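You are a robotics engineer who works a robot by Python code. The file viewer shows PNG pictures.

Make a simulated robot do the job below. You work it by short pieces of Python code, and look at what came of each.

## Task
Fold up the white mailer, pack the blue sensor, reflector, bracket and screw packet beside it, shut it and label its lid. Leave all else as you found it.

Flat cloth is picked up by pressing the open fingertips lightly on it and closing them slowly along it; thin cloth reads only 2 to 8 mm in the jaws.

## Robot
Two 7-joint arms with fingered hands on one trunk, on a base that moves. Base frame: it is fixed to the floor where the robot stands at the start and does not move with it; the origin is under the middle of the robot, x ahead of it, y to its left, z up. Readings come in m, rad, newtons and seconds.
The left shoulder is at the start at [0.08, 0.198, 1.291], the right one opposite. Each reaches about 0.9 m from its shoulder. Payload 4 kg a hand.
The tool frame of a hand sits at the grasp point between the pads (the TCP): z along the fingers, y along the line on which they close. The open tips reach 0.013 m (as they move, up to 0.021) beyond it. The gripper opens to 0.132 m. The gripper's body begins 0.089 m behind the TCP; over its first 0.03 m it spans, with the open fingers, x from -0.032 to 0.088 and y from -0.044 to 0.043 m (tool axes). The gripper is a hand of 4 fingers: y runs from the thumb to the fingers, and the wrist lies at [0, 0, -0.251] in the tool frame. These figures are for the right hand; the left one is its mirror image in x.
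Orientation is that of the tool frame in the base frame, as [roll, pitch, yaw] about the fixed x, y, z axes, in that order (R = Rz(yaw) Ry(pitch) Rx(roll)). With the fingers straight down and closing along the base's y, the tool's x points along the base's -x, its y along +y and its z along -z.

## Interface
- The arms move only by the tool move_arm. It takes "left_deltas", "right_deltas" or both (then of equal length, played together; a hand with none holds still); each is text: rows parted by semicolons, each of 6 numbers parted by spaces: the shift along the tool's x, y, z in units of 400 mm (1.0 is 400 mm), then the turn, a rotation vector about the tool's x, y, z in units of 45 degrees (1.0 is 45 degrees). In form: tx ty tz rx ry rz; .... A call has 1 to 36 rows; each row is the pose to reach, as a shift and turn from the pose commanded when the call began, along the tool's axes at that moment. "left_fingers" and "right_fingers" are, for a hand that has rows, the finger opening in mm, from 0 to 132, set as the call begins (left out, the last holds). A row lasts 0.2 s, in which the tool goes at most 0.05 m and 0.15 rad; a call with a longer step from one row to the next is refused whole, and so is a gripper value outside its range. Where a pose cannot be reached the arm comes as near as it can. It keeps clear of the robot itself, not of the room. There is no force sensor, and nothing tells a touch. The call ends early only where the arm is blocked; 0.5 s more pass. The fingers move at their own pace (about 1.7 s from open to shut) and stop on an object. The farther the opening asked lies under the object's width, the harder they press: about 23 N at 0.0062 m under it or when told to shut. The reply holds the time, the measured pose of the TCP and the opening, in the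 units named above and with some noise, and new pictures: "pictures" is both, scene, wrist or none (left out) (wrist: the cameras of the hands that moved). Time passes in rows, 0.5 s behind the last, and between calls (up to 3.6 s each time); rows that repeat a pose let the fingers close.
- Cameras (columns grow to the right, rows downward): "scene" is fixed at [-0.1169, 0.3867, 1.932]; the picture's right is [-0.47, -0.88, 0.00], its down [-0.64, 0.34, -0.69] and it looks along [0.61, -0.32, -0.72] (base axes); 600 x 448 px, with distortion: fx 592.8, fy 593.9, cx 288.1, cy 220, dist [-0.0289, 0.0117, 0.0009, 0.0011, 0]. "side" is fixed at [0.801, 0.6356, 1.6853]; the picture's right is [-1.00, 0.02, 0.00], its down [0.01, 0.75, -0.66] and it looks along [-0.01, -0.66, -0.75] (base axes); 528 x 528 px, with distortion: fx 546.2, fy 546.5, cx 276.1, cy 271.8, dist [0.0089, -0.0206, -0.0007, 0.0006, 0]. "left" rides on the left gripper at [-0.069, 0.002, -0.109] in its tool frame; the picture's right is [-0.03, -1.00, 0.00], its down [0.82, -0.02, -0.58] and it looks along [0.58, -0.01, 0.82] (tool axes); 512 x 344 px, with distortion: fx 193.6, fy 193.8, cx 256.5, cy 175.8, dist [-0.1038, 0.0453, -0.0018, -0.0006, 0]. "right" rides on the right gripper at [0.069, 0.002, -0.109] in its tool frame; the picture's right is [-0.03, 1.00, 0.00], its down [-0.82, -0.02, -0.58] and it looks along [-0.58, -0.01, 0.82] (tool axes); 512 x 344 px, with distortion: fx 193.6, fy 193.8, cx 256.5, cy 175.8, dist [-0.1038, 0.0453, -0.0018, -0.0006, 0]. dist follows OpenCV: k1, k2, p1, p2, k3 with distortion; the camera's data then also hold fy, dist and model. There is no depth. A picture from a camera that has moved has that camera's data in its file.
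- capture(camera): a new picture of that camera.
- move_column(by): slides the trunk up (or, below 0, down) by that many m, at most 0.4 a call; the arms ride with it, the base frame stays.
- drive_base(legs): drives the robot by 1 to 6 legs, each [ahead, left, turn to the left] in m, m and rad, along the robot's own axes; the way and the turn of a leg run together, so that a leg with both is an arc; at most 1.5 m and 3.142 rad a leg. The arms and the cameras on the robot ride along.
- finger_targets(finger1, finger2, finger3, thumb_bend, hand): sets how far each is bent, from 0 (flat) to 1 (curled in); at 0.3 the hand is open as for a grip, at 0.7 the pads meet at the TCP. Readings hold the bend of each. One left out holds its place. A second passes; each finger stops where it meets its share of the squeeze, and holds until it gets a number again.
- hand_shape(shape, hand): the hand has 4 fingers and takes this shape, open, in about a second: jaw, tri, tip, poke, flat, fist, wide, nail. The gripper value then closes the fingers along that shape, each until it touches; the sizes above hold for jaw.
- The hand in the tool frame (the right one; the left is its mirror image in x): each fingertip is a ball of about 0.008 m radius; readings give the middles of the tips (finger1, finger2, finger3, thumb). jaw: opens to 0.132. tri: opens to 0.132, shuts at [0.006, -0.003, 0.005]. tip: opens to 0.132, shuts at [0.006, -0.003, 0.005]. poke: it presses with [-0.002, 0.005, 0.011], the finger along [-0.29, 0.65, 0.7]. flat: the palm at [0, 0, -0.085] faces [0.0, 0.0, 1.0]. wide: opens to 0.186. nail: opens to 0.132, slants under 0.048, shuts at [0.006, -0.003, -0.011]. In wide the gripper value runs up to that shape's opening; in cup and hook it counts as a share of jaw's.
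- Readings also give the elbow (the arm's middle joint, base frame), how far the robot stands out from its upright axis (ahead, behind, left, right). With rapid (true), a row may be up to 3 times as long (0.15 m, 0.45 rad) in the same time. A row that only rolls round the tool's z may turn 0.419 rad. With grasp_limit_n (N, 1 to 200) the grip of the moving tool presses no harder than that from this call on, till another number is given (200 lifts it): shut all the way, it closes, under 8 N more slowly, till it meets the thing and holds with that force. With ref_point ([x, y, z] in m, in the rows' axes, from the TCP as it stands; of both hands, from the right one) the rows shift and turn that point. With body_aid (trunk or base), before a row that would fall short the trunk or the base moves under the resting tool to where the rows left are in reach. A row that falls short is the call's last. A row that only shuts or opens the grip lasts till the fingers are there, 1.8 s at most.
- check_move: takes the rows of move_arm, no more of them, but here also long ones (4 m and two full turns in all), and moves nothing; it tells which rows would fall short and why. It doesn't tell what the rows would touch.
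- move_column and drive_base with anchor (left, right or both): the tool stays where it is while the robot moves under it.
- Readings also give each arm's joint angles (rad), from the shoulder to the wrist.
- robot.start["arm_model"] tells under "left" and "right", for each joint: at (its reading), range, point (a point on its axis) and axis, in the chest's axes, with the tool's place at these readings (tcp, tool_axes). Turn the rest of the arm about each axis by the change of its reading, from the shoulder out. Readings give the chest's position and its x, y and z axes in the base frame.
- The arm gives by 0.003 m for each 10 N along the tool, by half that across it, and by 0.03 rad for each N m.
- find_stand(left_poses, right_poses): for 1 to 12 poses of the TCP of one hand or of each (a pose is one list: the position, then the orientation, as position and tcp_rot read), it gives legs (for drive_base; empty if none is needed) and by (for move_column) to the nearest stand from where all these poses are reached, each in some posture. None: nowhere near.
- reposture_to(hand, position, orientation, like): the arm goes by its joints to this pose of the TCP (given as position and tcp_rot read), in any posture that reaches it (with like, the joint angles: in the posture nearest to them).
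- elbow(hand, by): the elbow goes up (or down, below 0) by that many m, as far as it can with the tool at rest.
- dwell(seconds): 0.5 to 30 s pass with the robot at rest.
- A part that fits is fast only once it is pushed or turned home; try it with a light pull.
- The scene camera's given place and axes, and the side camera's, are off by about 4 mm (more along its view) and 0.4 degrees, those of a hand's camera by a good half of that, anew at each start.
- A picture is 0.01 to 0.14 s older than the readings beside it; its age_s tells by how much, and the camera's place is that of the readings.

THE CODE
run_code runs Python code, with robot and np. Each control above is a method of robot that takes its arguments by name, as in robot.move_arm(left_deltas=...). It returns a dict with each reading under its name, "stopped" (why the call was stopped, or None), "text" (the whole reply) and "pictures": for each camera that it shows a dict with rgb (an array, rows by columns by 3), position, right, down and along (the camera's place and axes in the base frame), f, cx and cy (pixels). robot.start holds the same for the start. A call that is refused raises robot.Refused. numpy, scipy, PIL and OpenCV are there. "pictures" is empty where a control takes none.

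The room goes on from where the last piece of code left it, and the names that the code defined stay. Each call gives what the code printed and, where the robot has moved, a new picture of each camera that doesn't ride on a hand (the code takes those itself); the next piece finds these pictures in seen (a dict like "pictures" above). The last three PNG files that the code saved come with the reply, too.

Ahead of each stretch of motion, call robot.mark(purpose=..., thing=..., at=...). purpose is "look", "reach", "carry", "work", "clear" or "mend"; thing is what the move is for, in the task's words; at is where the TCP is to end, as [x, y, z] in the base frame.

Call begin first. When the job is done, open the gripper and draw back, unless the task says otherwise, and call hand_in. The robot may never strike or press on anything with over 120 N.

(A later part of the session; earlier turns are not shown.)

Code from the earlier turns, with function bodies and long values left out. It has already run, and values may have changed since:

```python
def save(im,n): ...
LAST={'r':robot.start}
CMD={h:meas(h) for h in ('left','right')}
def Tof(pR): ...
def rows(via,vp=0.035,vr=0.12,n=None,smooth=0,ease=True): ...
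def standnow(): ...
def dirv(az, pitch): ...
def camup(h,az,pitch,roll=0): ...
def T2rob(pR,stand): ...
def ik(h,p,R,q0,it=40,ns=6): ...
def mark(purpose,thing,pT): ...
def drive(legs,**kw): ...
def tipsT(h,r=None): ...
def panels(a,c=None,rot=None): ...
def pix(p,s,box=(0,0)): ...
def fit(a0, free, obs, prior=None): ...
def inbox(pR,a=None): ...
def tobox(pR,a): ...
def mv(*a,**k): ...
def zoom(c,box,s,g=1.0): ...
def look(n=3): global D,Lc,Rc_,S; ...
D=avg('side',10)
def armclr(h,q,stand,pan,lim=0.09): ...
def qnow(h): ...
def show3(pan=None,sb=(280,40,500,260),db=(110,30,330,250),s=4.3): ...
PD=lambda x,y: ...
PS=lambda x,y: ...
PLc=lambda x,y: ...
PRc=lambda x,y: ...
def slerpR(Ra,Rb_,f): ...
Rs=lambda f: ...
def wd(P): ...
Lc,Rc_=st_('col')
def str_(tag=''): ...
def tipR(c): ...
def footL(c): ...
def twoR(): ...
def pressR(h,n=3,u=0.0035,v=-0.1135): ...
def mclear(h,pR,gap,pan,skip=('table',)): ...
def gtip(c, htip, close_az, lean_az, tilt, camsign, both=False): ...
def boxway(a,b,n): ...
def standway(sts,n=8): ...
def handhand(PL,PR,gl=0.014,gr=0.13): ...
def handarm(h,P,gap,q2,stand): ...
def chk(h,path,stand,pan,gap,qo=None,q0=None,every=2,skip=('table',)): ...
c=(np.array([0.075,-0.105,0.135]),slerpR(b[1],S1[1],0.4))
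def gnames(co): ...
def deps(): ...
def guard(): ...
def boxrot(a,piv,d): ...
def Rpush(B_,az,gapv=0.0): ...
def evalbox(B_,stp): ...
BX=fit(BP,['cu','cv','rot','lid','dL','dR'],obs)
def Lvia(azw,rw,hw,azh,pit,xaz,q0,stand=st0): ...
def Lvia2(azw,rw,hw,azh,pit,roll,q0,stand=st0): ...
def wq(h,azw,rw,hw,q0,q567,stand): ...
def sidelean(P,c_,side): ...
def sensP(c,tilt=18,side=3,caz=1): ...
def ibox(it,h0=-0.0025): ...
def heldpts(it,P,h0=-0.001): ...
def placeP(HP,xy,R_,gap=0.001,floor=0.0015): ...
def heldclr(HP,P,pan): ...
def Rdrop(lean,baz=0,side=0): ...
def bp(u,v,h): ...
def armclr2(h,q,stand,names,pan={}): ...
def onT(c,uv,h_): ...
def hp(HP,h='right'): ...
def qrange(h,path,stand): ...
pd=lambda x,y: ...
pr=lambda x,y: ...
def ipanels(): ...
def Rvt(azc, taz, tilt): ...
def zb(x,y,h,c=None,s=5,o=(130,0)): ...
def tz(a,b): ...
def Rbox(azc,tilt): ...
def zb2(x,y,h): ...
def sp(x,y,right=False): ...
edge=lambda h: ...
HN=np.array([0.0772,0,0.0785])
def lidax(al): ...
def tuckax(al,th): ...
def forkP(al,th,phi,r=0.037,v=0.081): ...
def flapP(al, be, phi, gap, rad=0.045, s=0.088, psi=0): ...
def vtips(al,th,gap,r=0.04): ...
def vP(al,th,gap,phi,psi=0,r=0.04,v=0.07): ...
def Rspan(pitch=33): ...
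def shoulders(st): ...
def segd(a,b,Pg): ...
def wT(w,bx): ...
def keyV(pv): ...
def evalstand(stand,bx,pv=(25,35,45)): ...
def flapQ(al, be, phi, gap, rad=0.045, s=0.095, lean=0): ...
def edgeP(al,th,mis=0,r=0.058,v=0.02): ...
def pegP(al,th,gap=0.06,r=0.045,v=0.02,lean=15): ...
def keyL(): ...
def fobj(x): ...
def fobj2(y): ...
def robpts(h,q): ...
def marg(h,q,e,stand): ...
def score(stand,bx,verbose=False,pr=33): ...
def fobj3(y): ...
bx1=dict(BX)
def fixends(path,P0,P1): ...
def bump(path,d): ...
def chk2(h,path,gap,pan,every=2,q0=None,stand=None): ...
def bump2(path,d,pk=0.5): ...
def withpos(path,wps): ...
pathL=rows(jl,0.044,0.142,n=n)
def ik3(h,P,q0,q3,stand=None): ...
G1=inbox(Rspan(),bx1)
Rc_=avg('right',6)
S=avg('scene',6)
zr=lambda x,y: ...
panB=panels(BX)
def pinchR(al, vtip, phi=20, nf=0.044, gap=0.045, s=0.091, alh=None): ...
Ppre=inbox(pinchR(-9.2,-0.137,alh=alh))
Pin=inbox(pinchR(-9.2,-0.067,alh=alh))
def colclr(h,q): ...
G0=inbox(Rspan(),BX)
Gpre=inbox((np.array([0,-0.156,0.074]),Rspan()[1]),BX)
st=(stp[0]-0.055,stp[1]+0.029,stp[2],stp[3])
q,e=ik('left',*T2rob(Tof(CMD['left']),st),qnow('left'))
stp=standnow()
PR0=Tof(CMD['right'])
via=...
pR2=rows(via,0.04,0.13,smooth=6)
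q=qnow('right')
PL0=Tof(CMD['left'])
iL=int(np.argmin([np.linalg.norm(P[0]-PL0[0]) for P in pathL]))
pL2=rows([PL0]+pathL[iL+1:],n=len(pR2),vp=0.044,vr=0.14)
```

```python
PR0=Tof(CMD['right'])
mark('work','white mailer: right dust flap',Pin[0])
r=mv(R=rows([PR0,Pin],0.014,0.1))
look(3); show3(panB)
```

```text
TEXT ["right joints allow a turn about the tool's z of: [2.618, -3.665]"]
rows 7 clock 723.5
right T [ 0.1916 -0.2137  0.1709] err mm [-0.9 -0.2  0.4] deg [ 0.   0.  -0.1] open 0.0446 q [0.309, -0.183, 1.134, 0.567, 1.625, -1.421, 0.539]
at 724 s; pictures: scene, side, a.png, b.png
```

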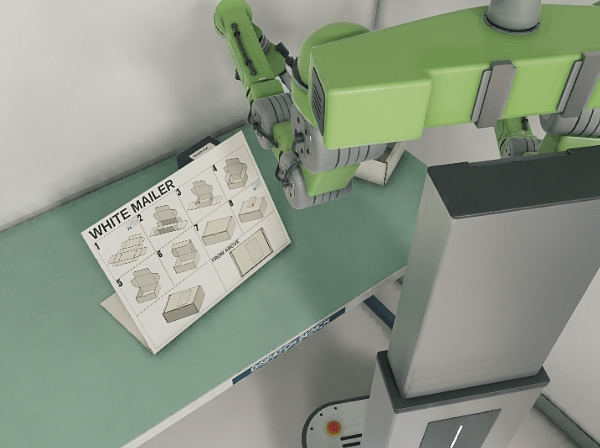

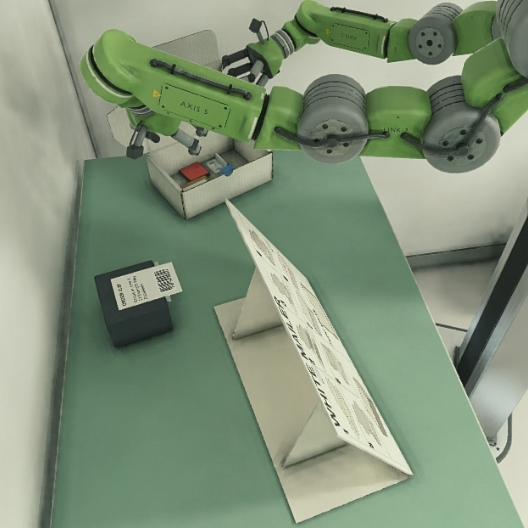

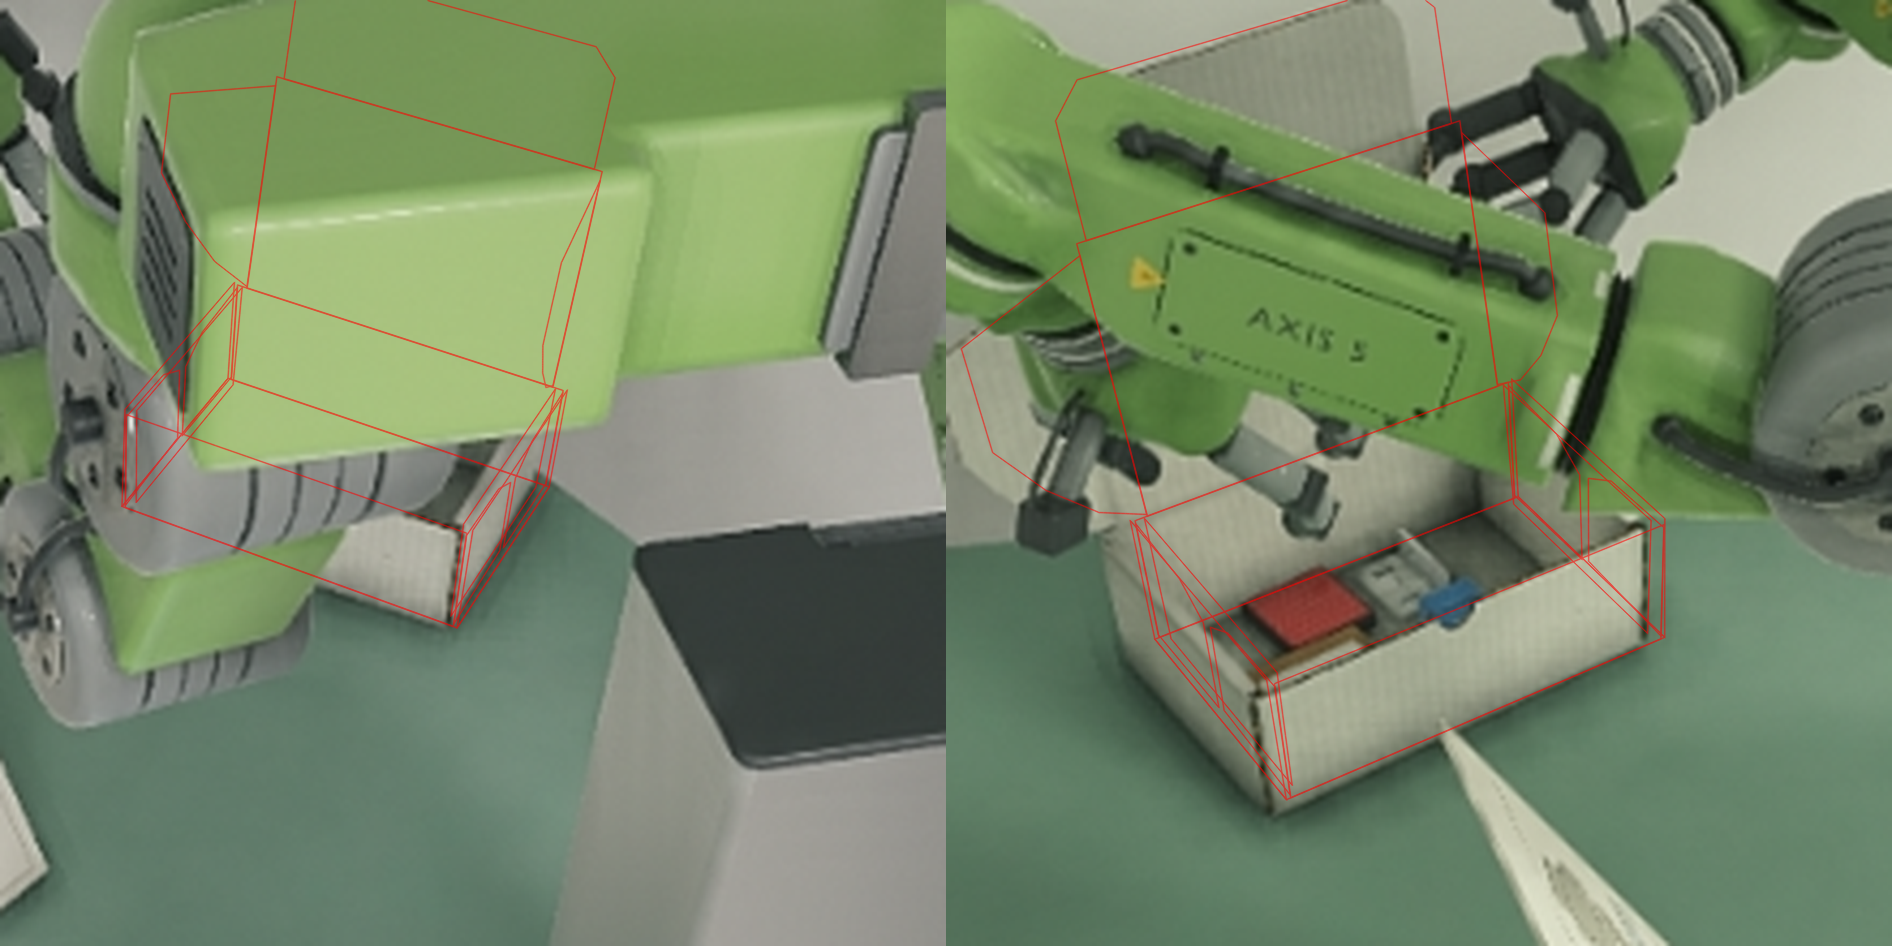

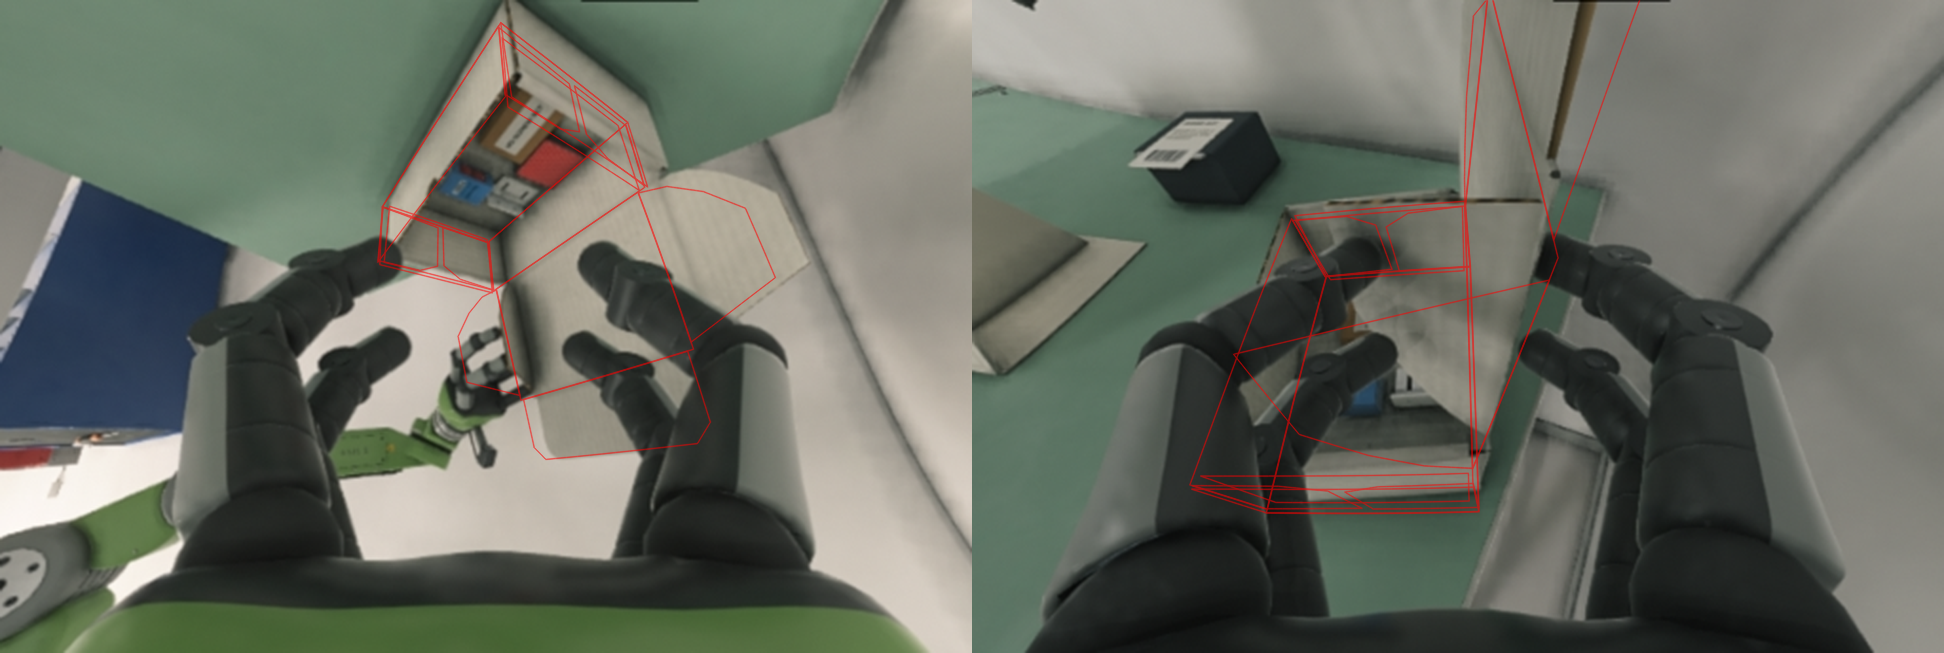

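```python
obs=[(Lc,PLc(517,77),'F',(-0.156,0.115)),(Lc,PLc(664,171),'B',(0.156,0.115)),(Lc,PLc(809,262),'dL',(0.274,0.178)),
     (D,PD(1271,815),'F',(-0.0775,0.115)),(D,PD(1645,640),'F',(-0.0775,-0.115)),(D,PD(1255,693),'F',(-0.156,0.115)),
     (Rc_,PRc(1555,174),'lid',(0.304,-0.108)),(Rc_,PRc(1473,452),'lid',(0.156,-0.108)),(Rc_,PRc(1330,201),'dR',(0.274,-0.178)),(S,PS(449,626),'F',(-0.0775,-0.115))]
a_=fit(BX,['cu','cv','rot','dR','lid'],obs)
print(np.round([tobox((x,np.eye(3)),a_)[0] for x in tipsT('right')],4))
e1,n=lidax(a_['lid']); print([(round(float((tobox((x,np.eye(3)),a_)[0]-HN)@n),4),round(float((tobox((x,np.eye(3)),a_)[0]-HN)@e1),4)) for x in tipsT('right')])
show3(panels(a_))
```

```text
{'cu': (0.2489, 0.0006), 'cv': (-0.1061, 0.0008), 'rot': (-66.5892, 0.2867), 'dR': (122.7258, 1.6328), 'lid': (-8.9788, 0.6323)} rms 1.61 max 5.67
[[ 0.1071 -0.0852  0.1842]
 [ 0.1049 -0.098   0.1505]
 [ 0.0451 -0.0948  0.1537]
 [ 0.0469 -0.0836  0.1882]]
[(-0.0131, 0.109), (-0.0162, 0.0755), (0.0435, 0.0692), (0.047, 0.1036)]
at 724 s; pictures: a.png, b.png
```

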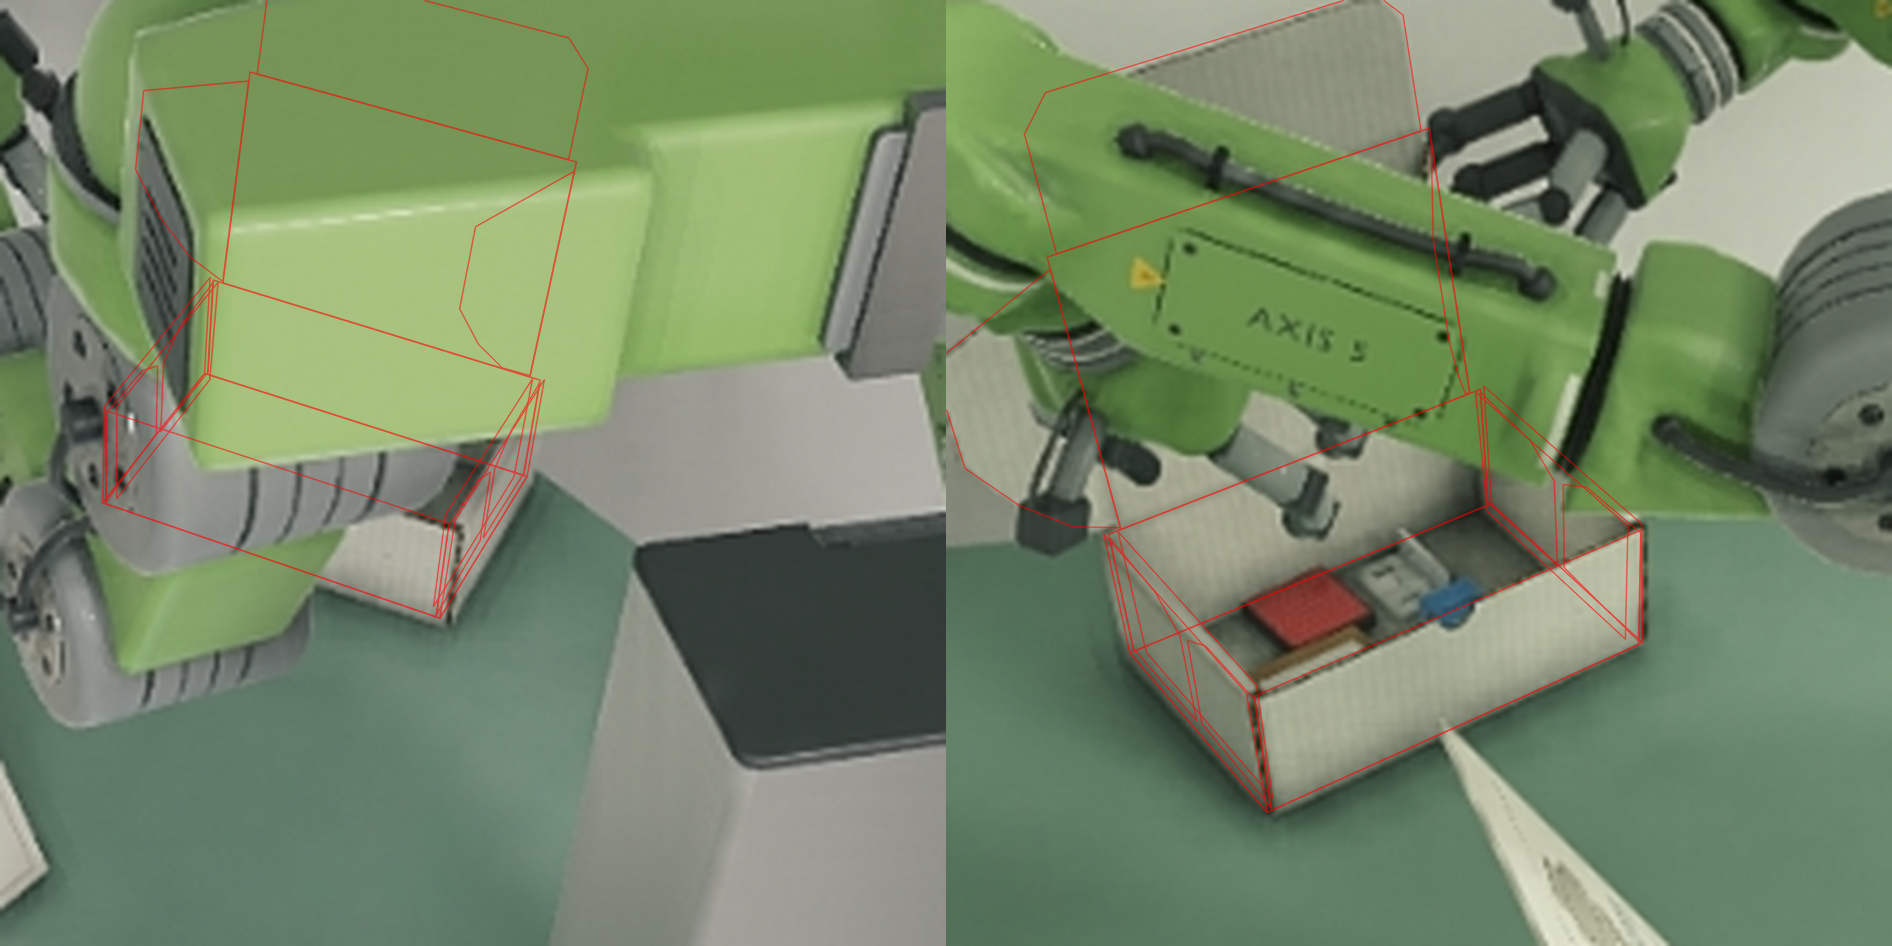

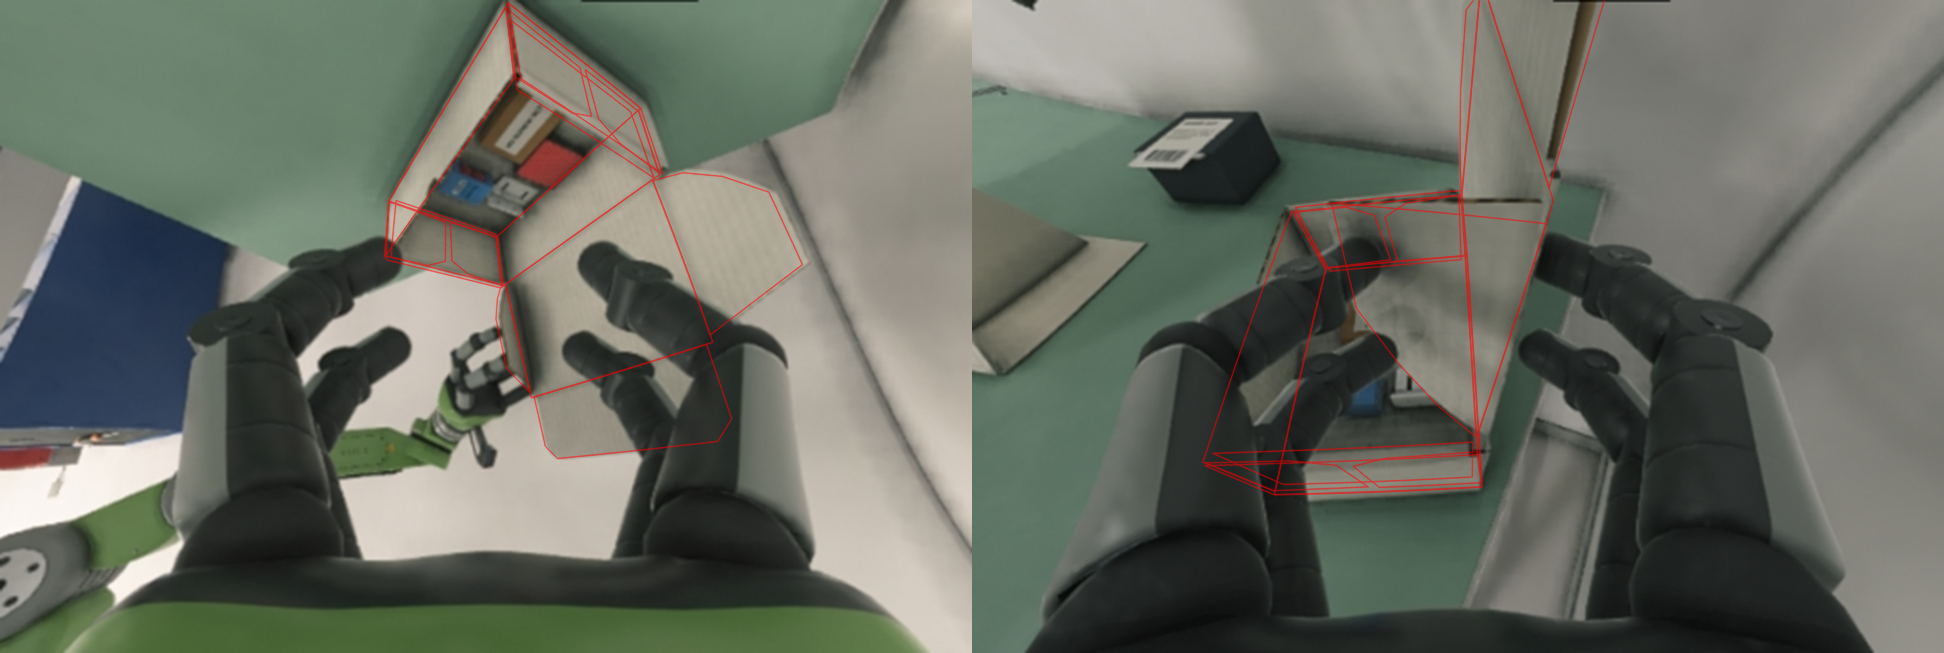

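```python
BX.update(a_); panB=panels(BX)
PR0=Tof(CMD['right'])
r=mv(R=[PR0]*3,rf=5)
print(r['right_fingertips'],r['right_bend'])
look(3); show3(panB)
```

```text
TEXT ["right joints allow a turn about the tool's z of: [2.618, -3.84]"]
rows 3 clock 725.6
right T [ 0.1901 -0.2121  0.1724] err mm [-2.4  1.4  1.9] deg [ 0.   0.  -0.4] open 0.0128 q [0.307, -0.192, 1.141, 0.572, 1.623, -1.419, 0.545]
[[0.0179, 0.0092, 0.0008], [-0.0185, 0.0081, 0.0024], [-0.0182, -0.0074, 0.0019], [0.0191, -0.0086, 0.0019]] [0.71, 0.71, 0.72, 0.67]
at 726 s; pictures: scene, side, a.png, b.png
```

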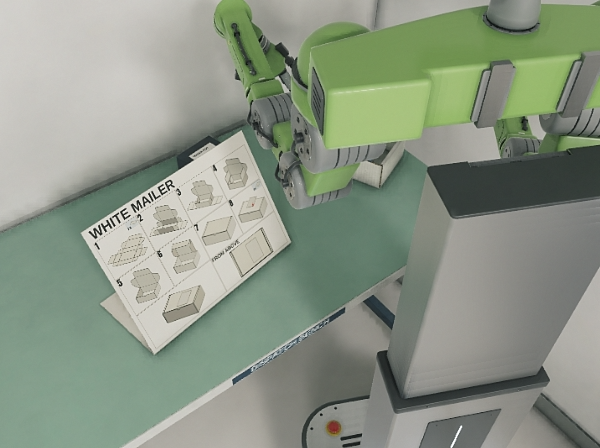

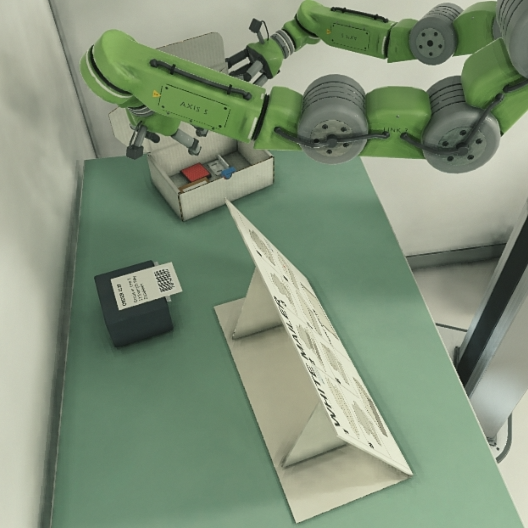

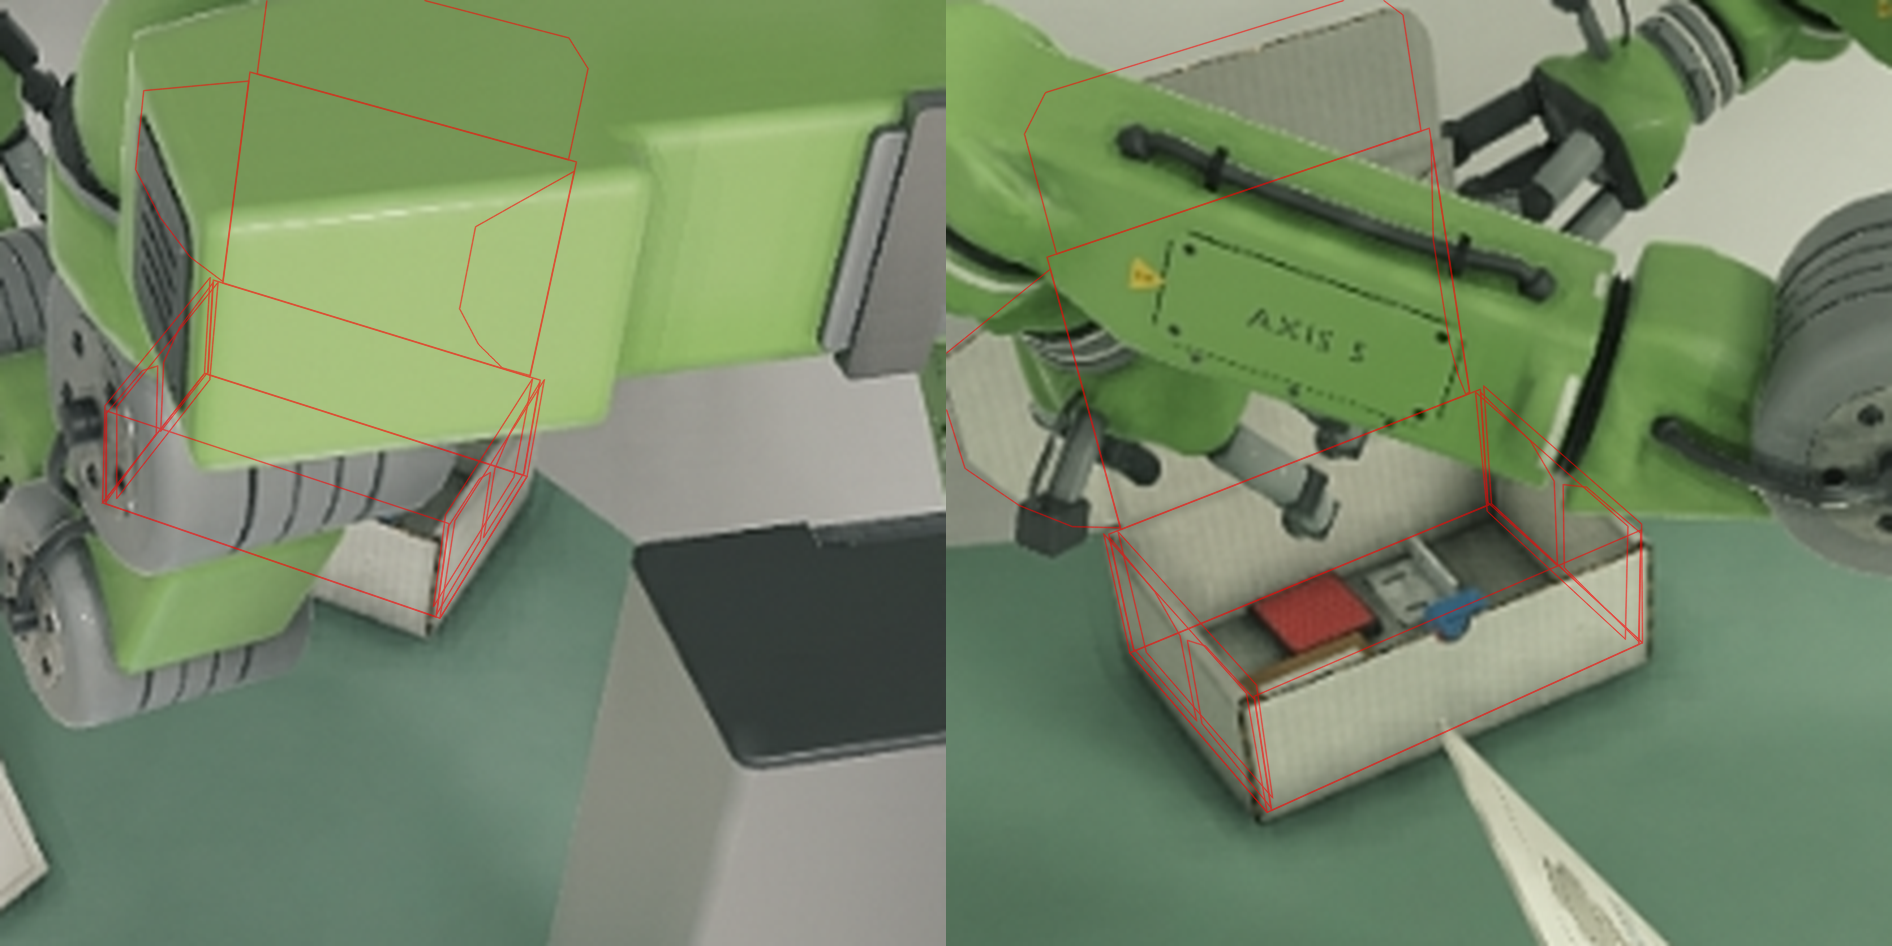

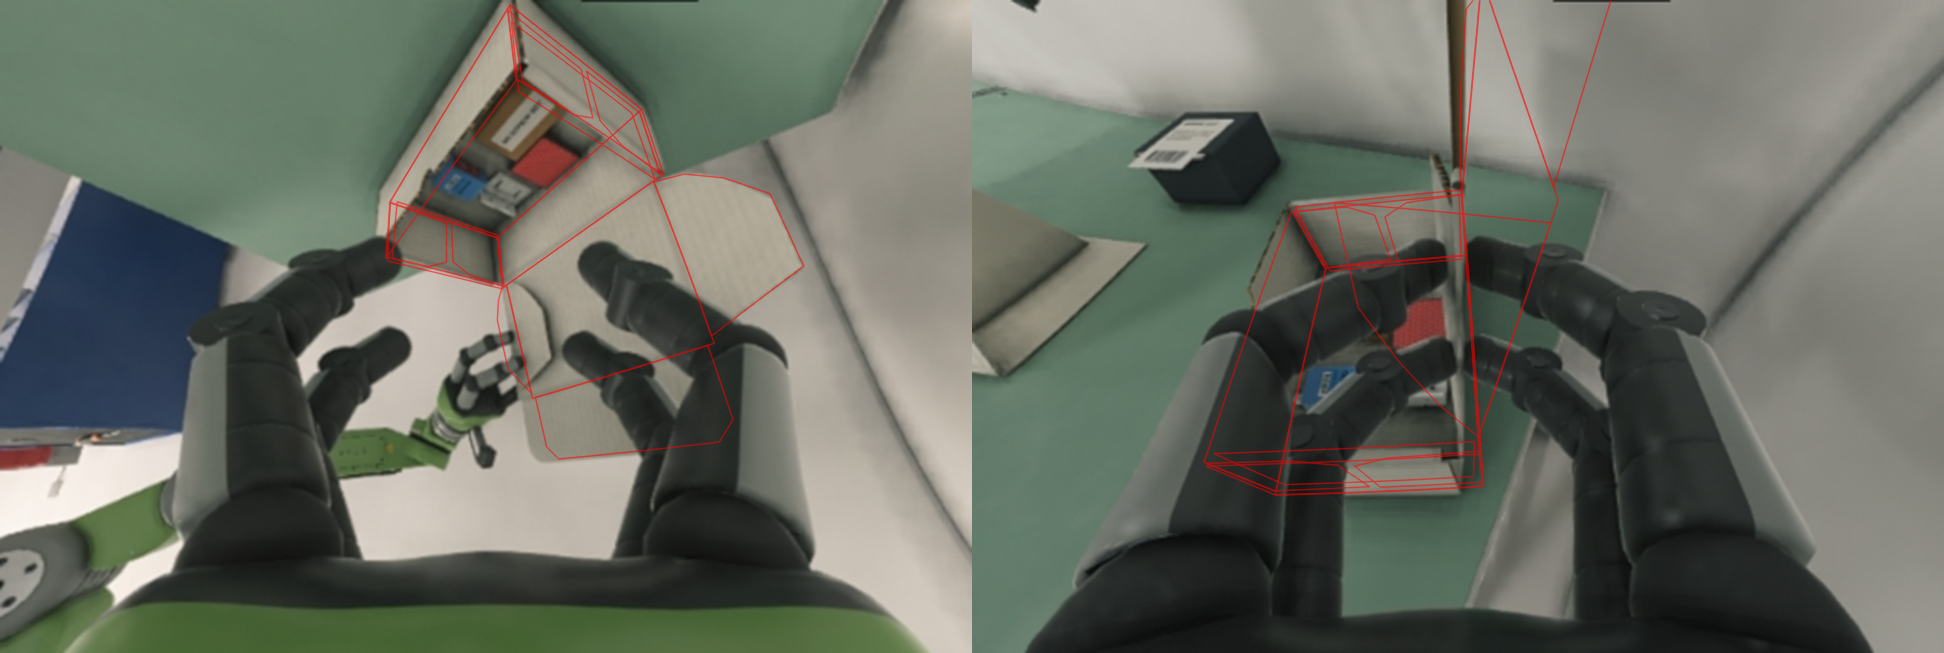

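```python
look(5)
save(np.hstack([zoom(Lc,(190,0,370,230),5),zoom(Rc_,(170,60,350,290),5)]),'a.png'); save(zoom(D,(140,130,290,230),10),'b.png')
c=robot.capture(camera='right'); print(c['right_opening'],c['right_fingertips'],c['right_bend'])
```

```text
Traceback (most recent call last):
  File "code601", line 3, in <module>
    c=robot.capture(camera='right'); print(c['right_opening'],c['right_fingertips'],c['right_bend'])
                                           ~^^^^^^^^^^^^^^^^^
KeyError: 'right_opening'
at 726 s; pictures: a.png, b.png
```

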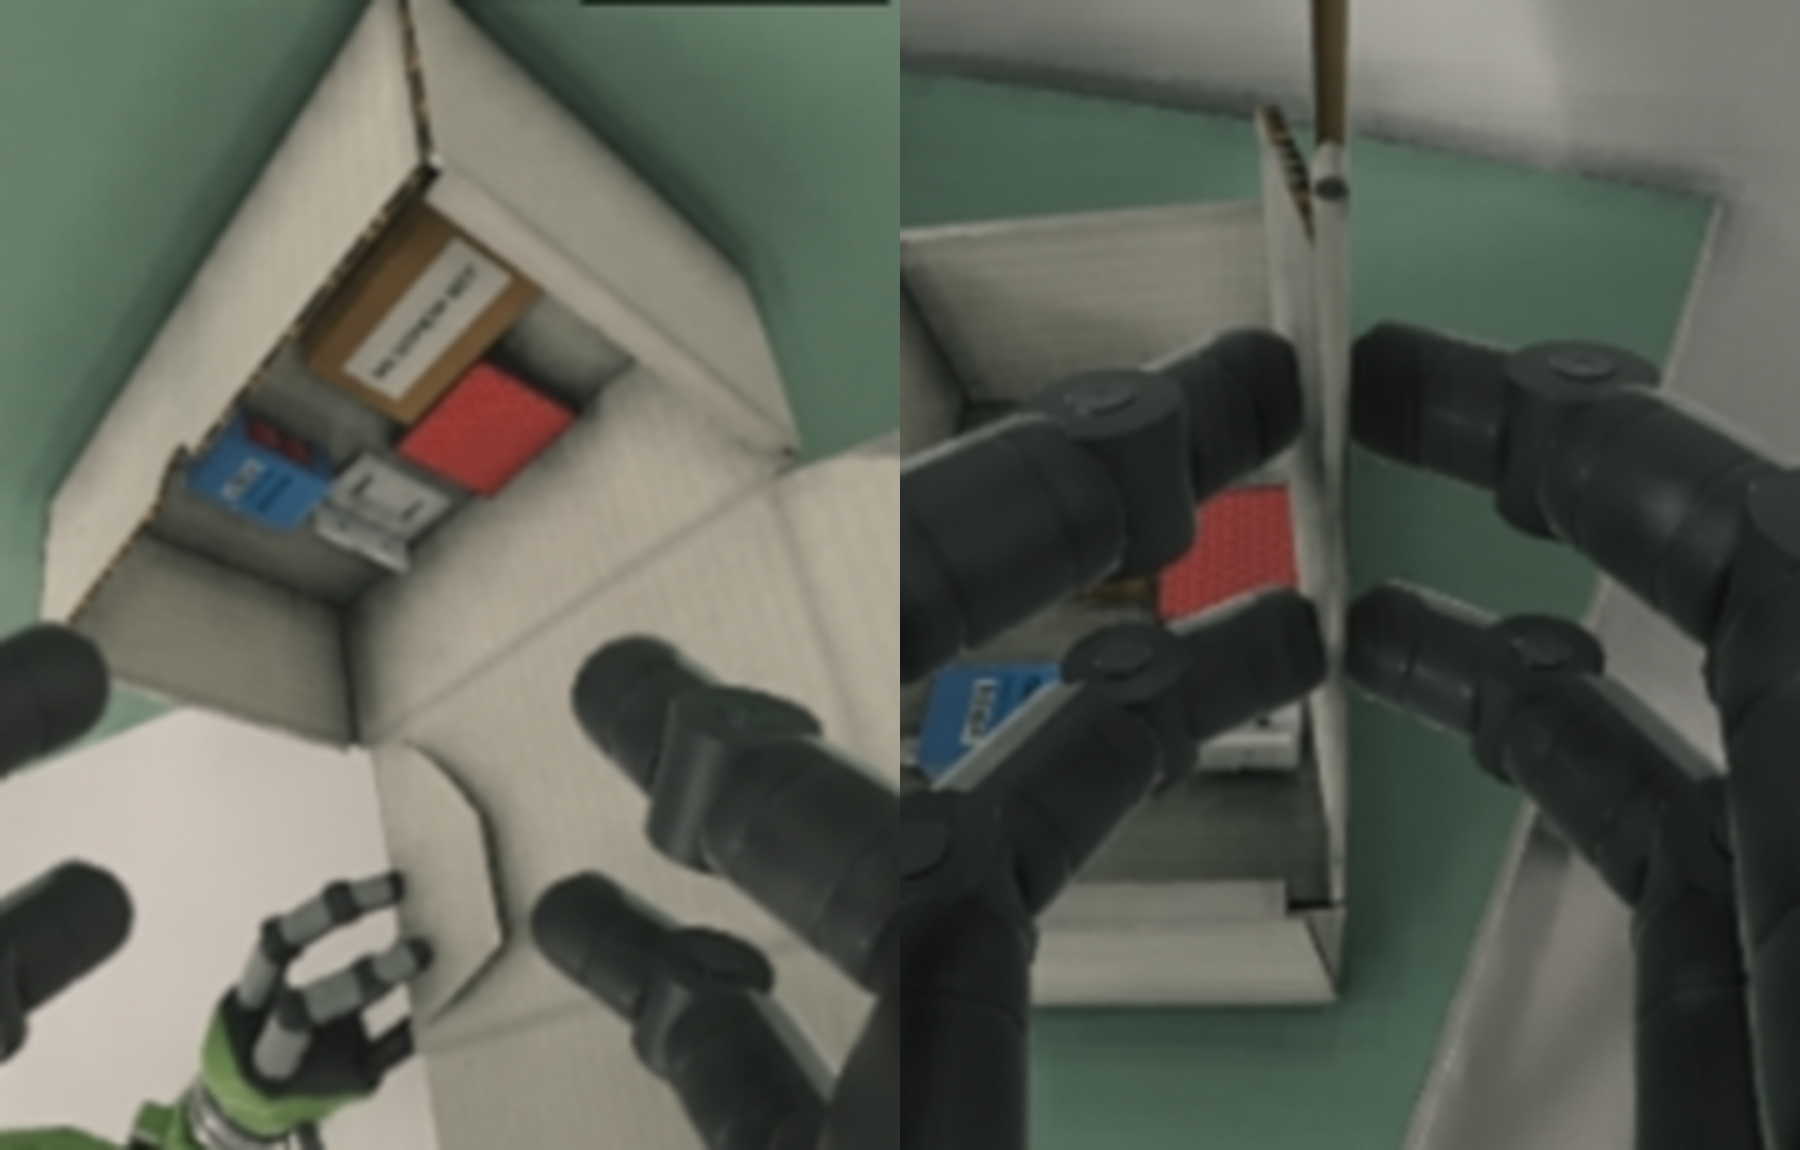

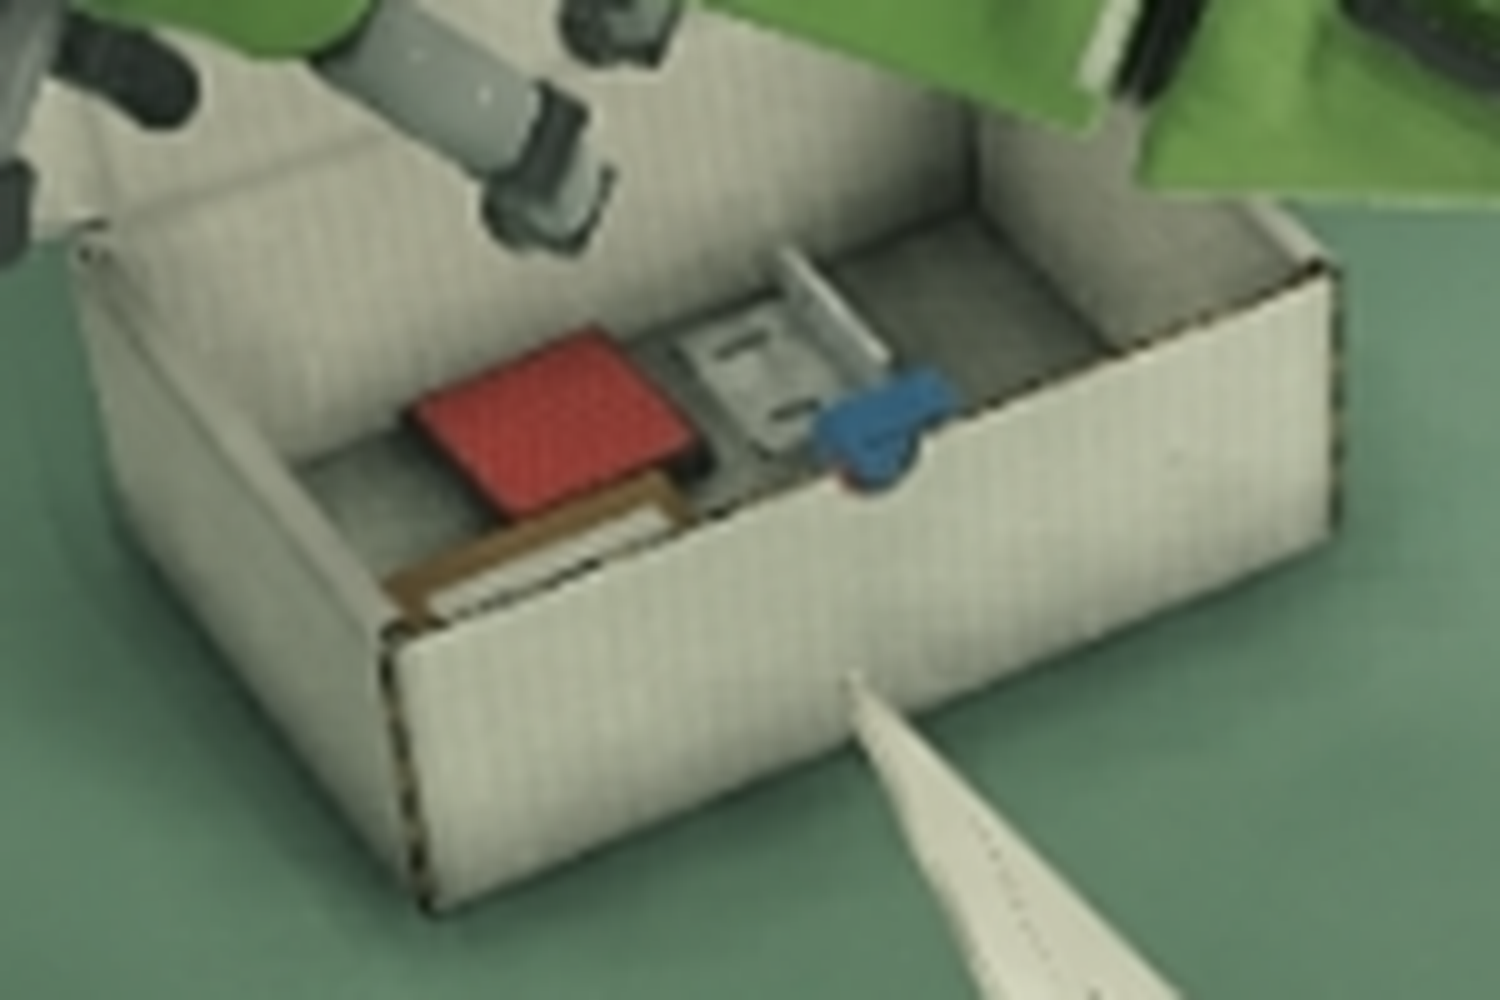

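```python
zd=lambda x,y: pix((x,y),10,(140,130)); zl=lambda x,y: pix((x,y),5,(190,0)); zr=lambda x,y: pix((x-900,y),5,(170,60))
obs=[(Lc,zl(430,168),'F',(-0.156,0.115)),(Lc,zl(793,455),'B',(0.156,0.115)),(Lc,PLc(809,265),'dL',(0.274,0.178)),(Lc,zl(352,746),'B',(0.156,-0.115)),
     (D,zd(430,910),'F',(-0.0775,0.115)),(D,zd(1335,528),'F',(-0.0775,-0.115)),(D,zd(388,637),'F',(-0.156,0.115)),(D,zd(1330,268),'F',(-0.156,-0.115)),
     (Rc_,zr(1332,187),'lid',(0.156,-0.108),(0.304,-0.108)),(Rc_,zr(1336,998),'base',(0.0775,-0.1175))]
a_=fit({**BX,'dR':173},['cu','cv','rot','lid'],obs)
BX.update(a_); BX.update(dR=92,lid=-6); panB=panels(BX)
G0=inbox(Rspan(),BX); Gpre=inbox((np.array([0,-0.158,0.074]),Rspan()[1]),BX)
PR0=Tof(CMD['right']); vb=dirv(BX['rot']+90,0)
Pb=(PR0[0]-vb*0.068,PR0[1]); Pc=(bp(0.045,-0.17,0.135),slerpR(PR0[1],Gpre[1],0.45))
pR=[PR0,PR0]+rows([PR0,Pb,Pc,Gpre],0.03,0.1,smooth=4)
q=qnow('right'); print([ (round(colclr('right',ik3('right',P,q,q[2]+0.1)[0]),3),mclear('right',P,0.05,panB)) for P in pR])
qs=chk2('right',pR,0.05,panB,every=3)
```

```text
{'cu': (0.2498, 0.0006), 'cv': (-0.0964, 0.0008), 'rot': (-69.7029, 0.2701), 'lid': (-6.4877, 0.6019)} rms 1.06 max 3.23
[(0.157, (-0.007, 'dR/dist')), (0.157, (-0.007, 'dR/dist')), (0.153, (-0.007, 'dR/dist')), (0.145, (0.008, 'dR/tip')), (0.136, (0.033, 'dR/tip')), (0.121, (0.039, 'dR/tip')), (0.108, (0.039, 'dR/tip')), (0.1, (0.036, 'dR/tip')), (0.093, (0.031, 'oR/tip')), (0.09, (0.022, 'oR/tip')), (0.089, (0.018, 'oR/tip'))]
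0 [ 0.193 -0.213  0.17 ] e0.000 [0.3, -0.1, 1.0, 0.7, 1.6, -1.4, 0.6] d0.52 col0.16 {} (-0.007, 'dR/dist') {}
3 [ 0.155 -0.227  0.17 ] e0.000 [0.4, -0.2, 0.9, 0.9, 1.7, -1.6, 0.7] d0.51 col0.16 {'wall': 0.129} (0.008, 'dR/tip') {}
6 [ 0.108 -0.198  0.134] e0.000 [0.4, -0.3, 0.8, 1.2, 1.6, -1.6, 0.7] d0.47 col0.13 {} (0.039, 'dR/tip') {}
9 [ 0.102 -0.156  0.08 ] e0.000 [0.3, -0.4, 0.7, 1.3, 1.4, -1.5, 0.7] d0.47 col0.12 {} (0.022, 'oR/tip') {}
10 [ 0.102 -0.151  0.074] e0.000 [0.3, -0.4, 0.7, 1.3, 1.4, -1.5, 0.7] d0.47 col0.12 {} (0.018, 'oR/tip') {}
at 726 s; pictures: none, as the robot has not moved
```

```python
Gpre=inbox((np.array([0.008,-0.170,0.078]),camup('right',104,36,0)),BX)
Pc=(bp(0.05,-0.172,0.135),slerpR(PR0[1],Gpre[1],0.5))
pR=[PR0,PR0]+rows([PR0,Pb,Pc,Gpre],0.03,0.1,smooth=4)
q=qnow('right'); print([ (round(colclr('right',ik3('right',P,q,q[2]+0.12)[0]),3)) for P in pR])
print([mclear('right',Gpre,g,panB) for g in (0.05,0.09,0.132,0.16,0.186)],armclr('right',ik('right',*T2rob(Gpre,stp),q)[0],stp,panB,0.14))
assert min(mclear('right',Gpre,g,panB)[0] for g in (0.05,0.09,0.132))>0.008
mark('reach','white mailer',G0[0])
r=mv(R=pR,rf=55)
r=robot.hand_shape(shape='wide',hand='right'); LAST['r']=r; print(r['stopped'],r['right_opening'],r['right_fingertips'])
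look(4); show3(panB)
```

```text
[0.157, 0.157, 0.152, 0.143, 0.136, 0.129, 0.124, 0.121, 0.119, 0.119]
[(0.023, 'oR/tip'), (0.018, 'oR/tip'), (0.014, 'oR/tip'), (0.02, 'oR/tip'), (0.035, 'oR/tip')] {}
TEXT ["right joints allow a turn about the tool's z of: [2.793, -3.665]"]
rows 10 clock 729.0
right T [ 0.0918 -0.1625  0.0802] err mm [-1.4  0.4  2.2] deg [-0.   0.1 -0.1] open 0.0545 q [0.349, -0.419, 1.206, 0.675, 1.457, -1.674, 0.496]
None 0.1745 [[0.0181, 0.1011, -0.012], [-0.0177, 0.1016, -0.0121], [-0.0188, -0.101, -0.0117], [0.0186, -0.1003, -0.0121]]
at 730 s; pictures: scene, side, a.png, b.png
```

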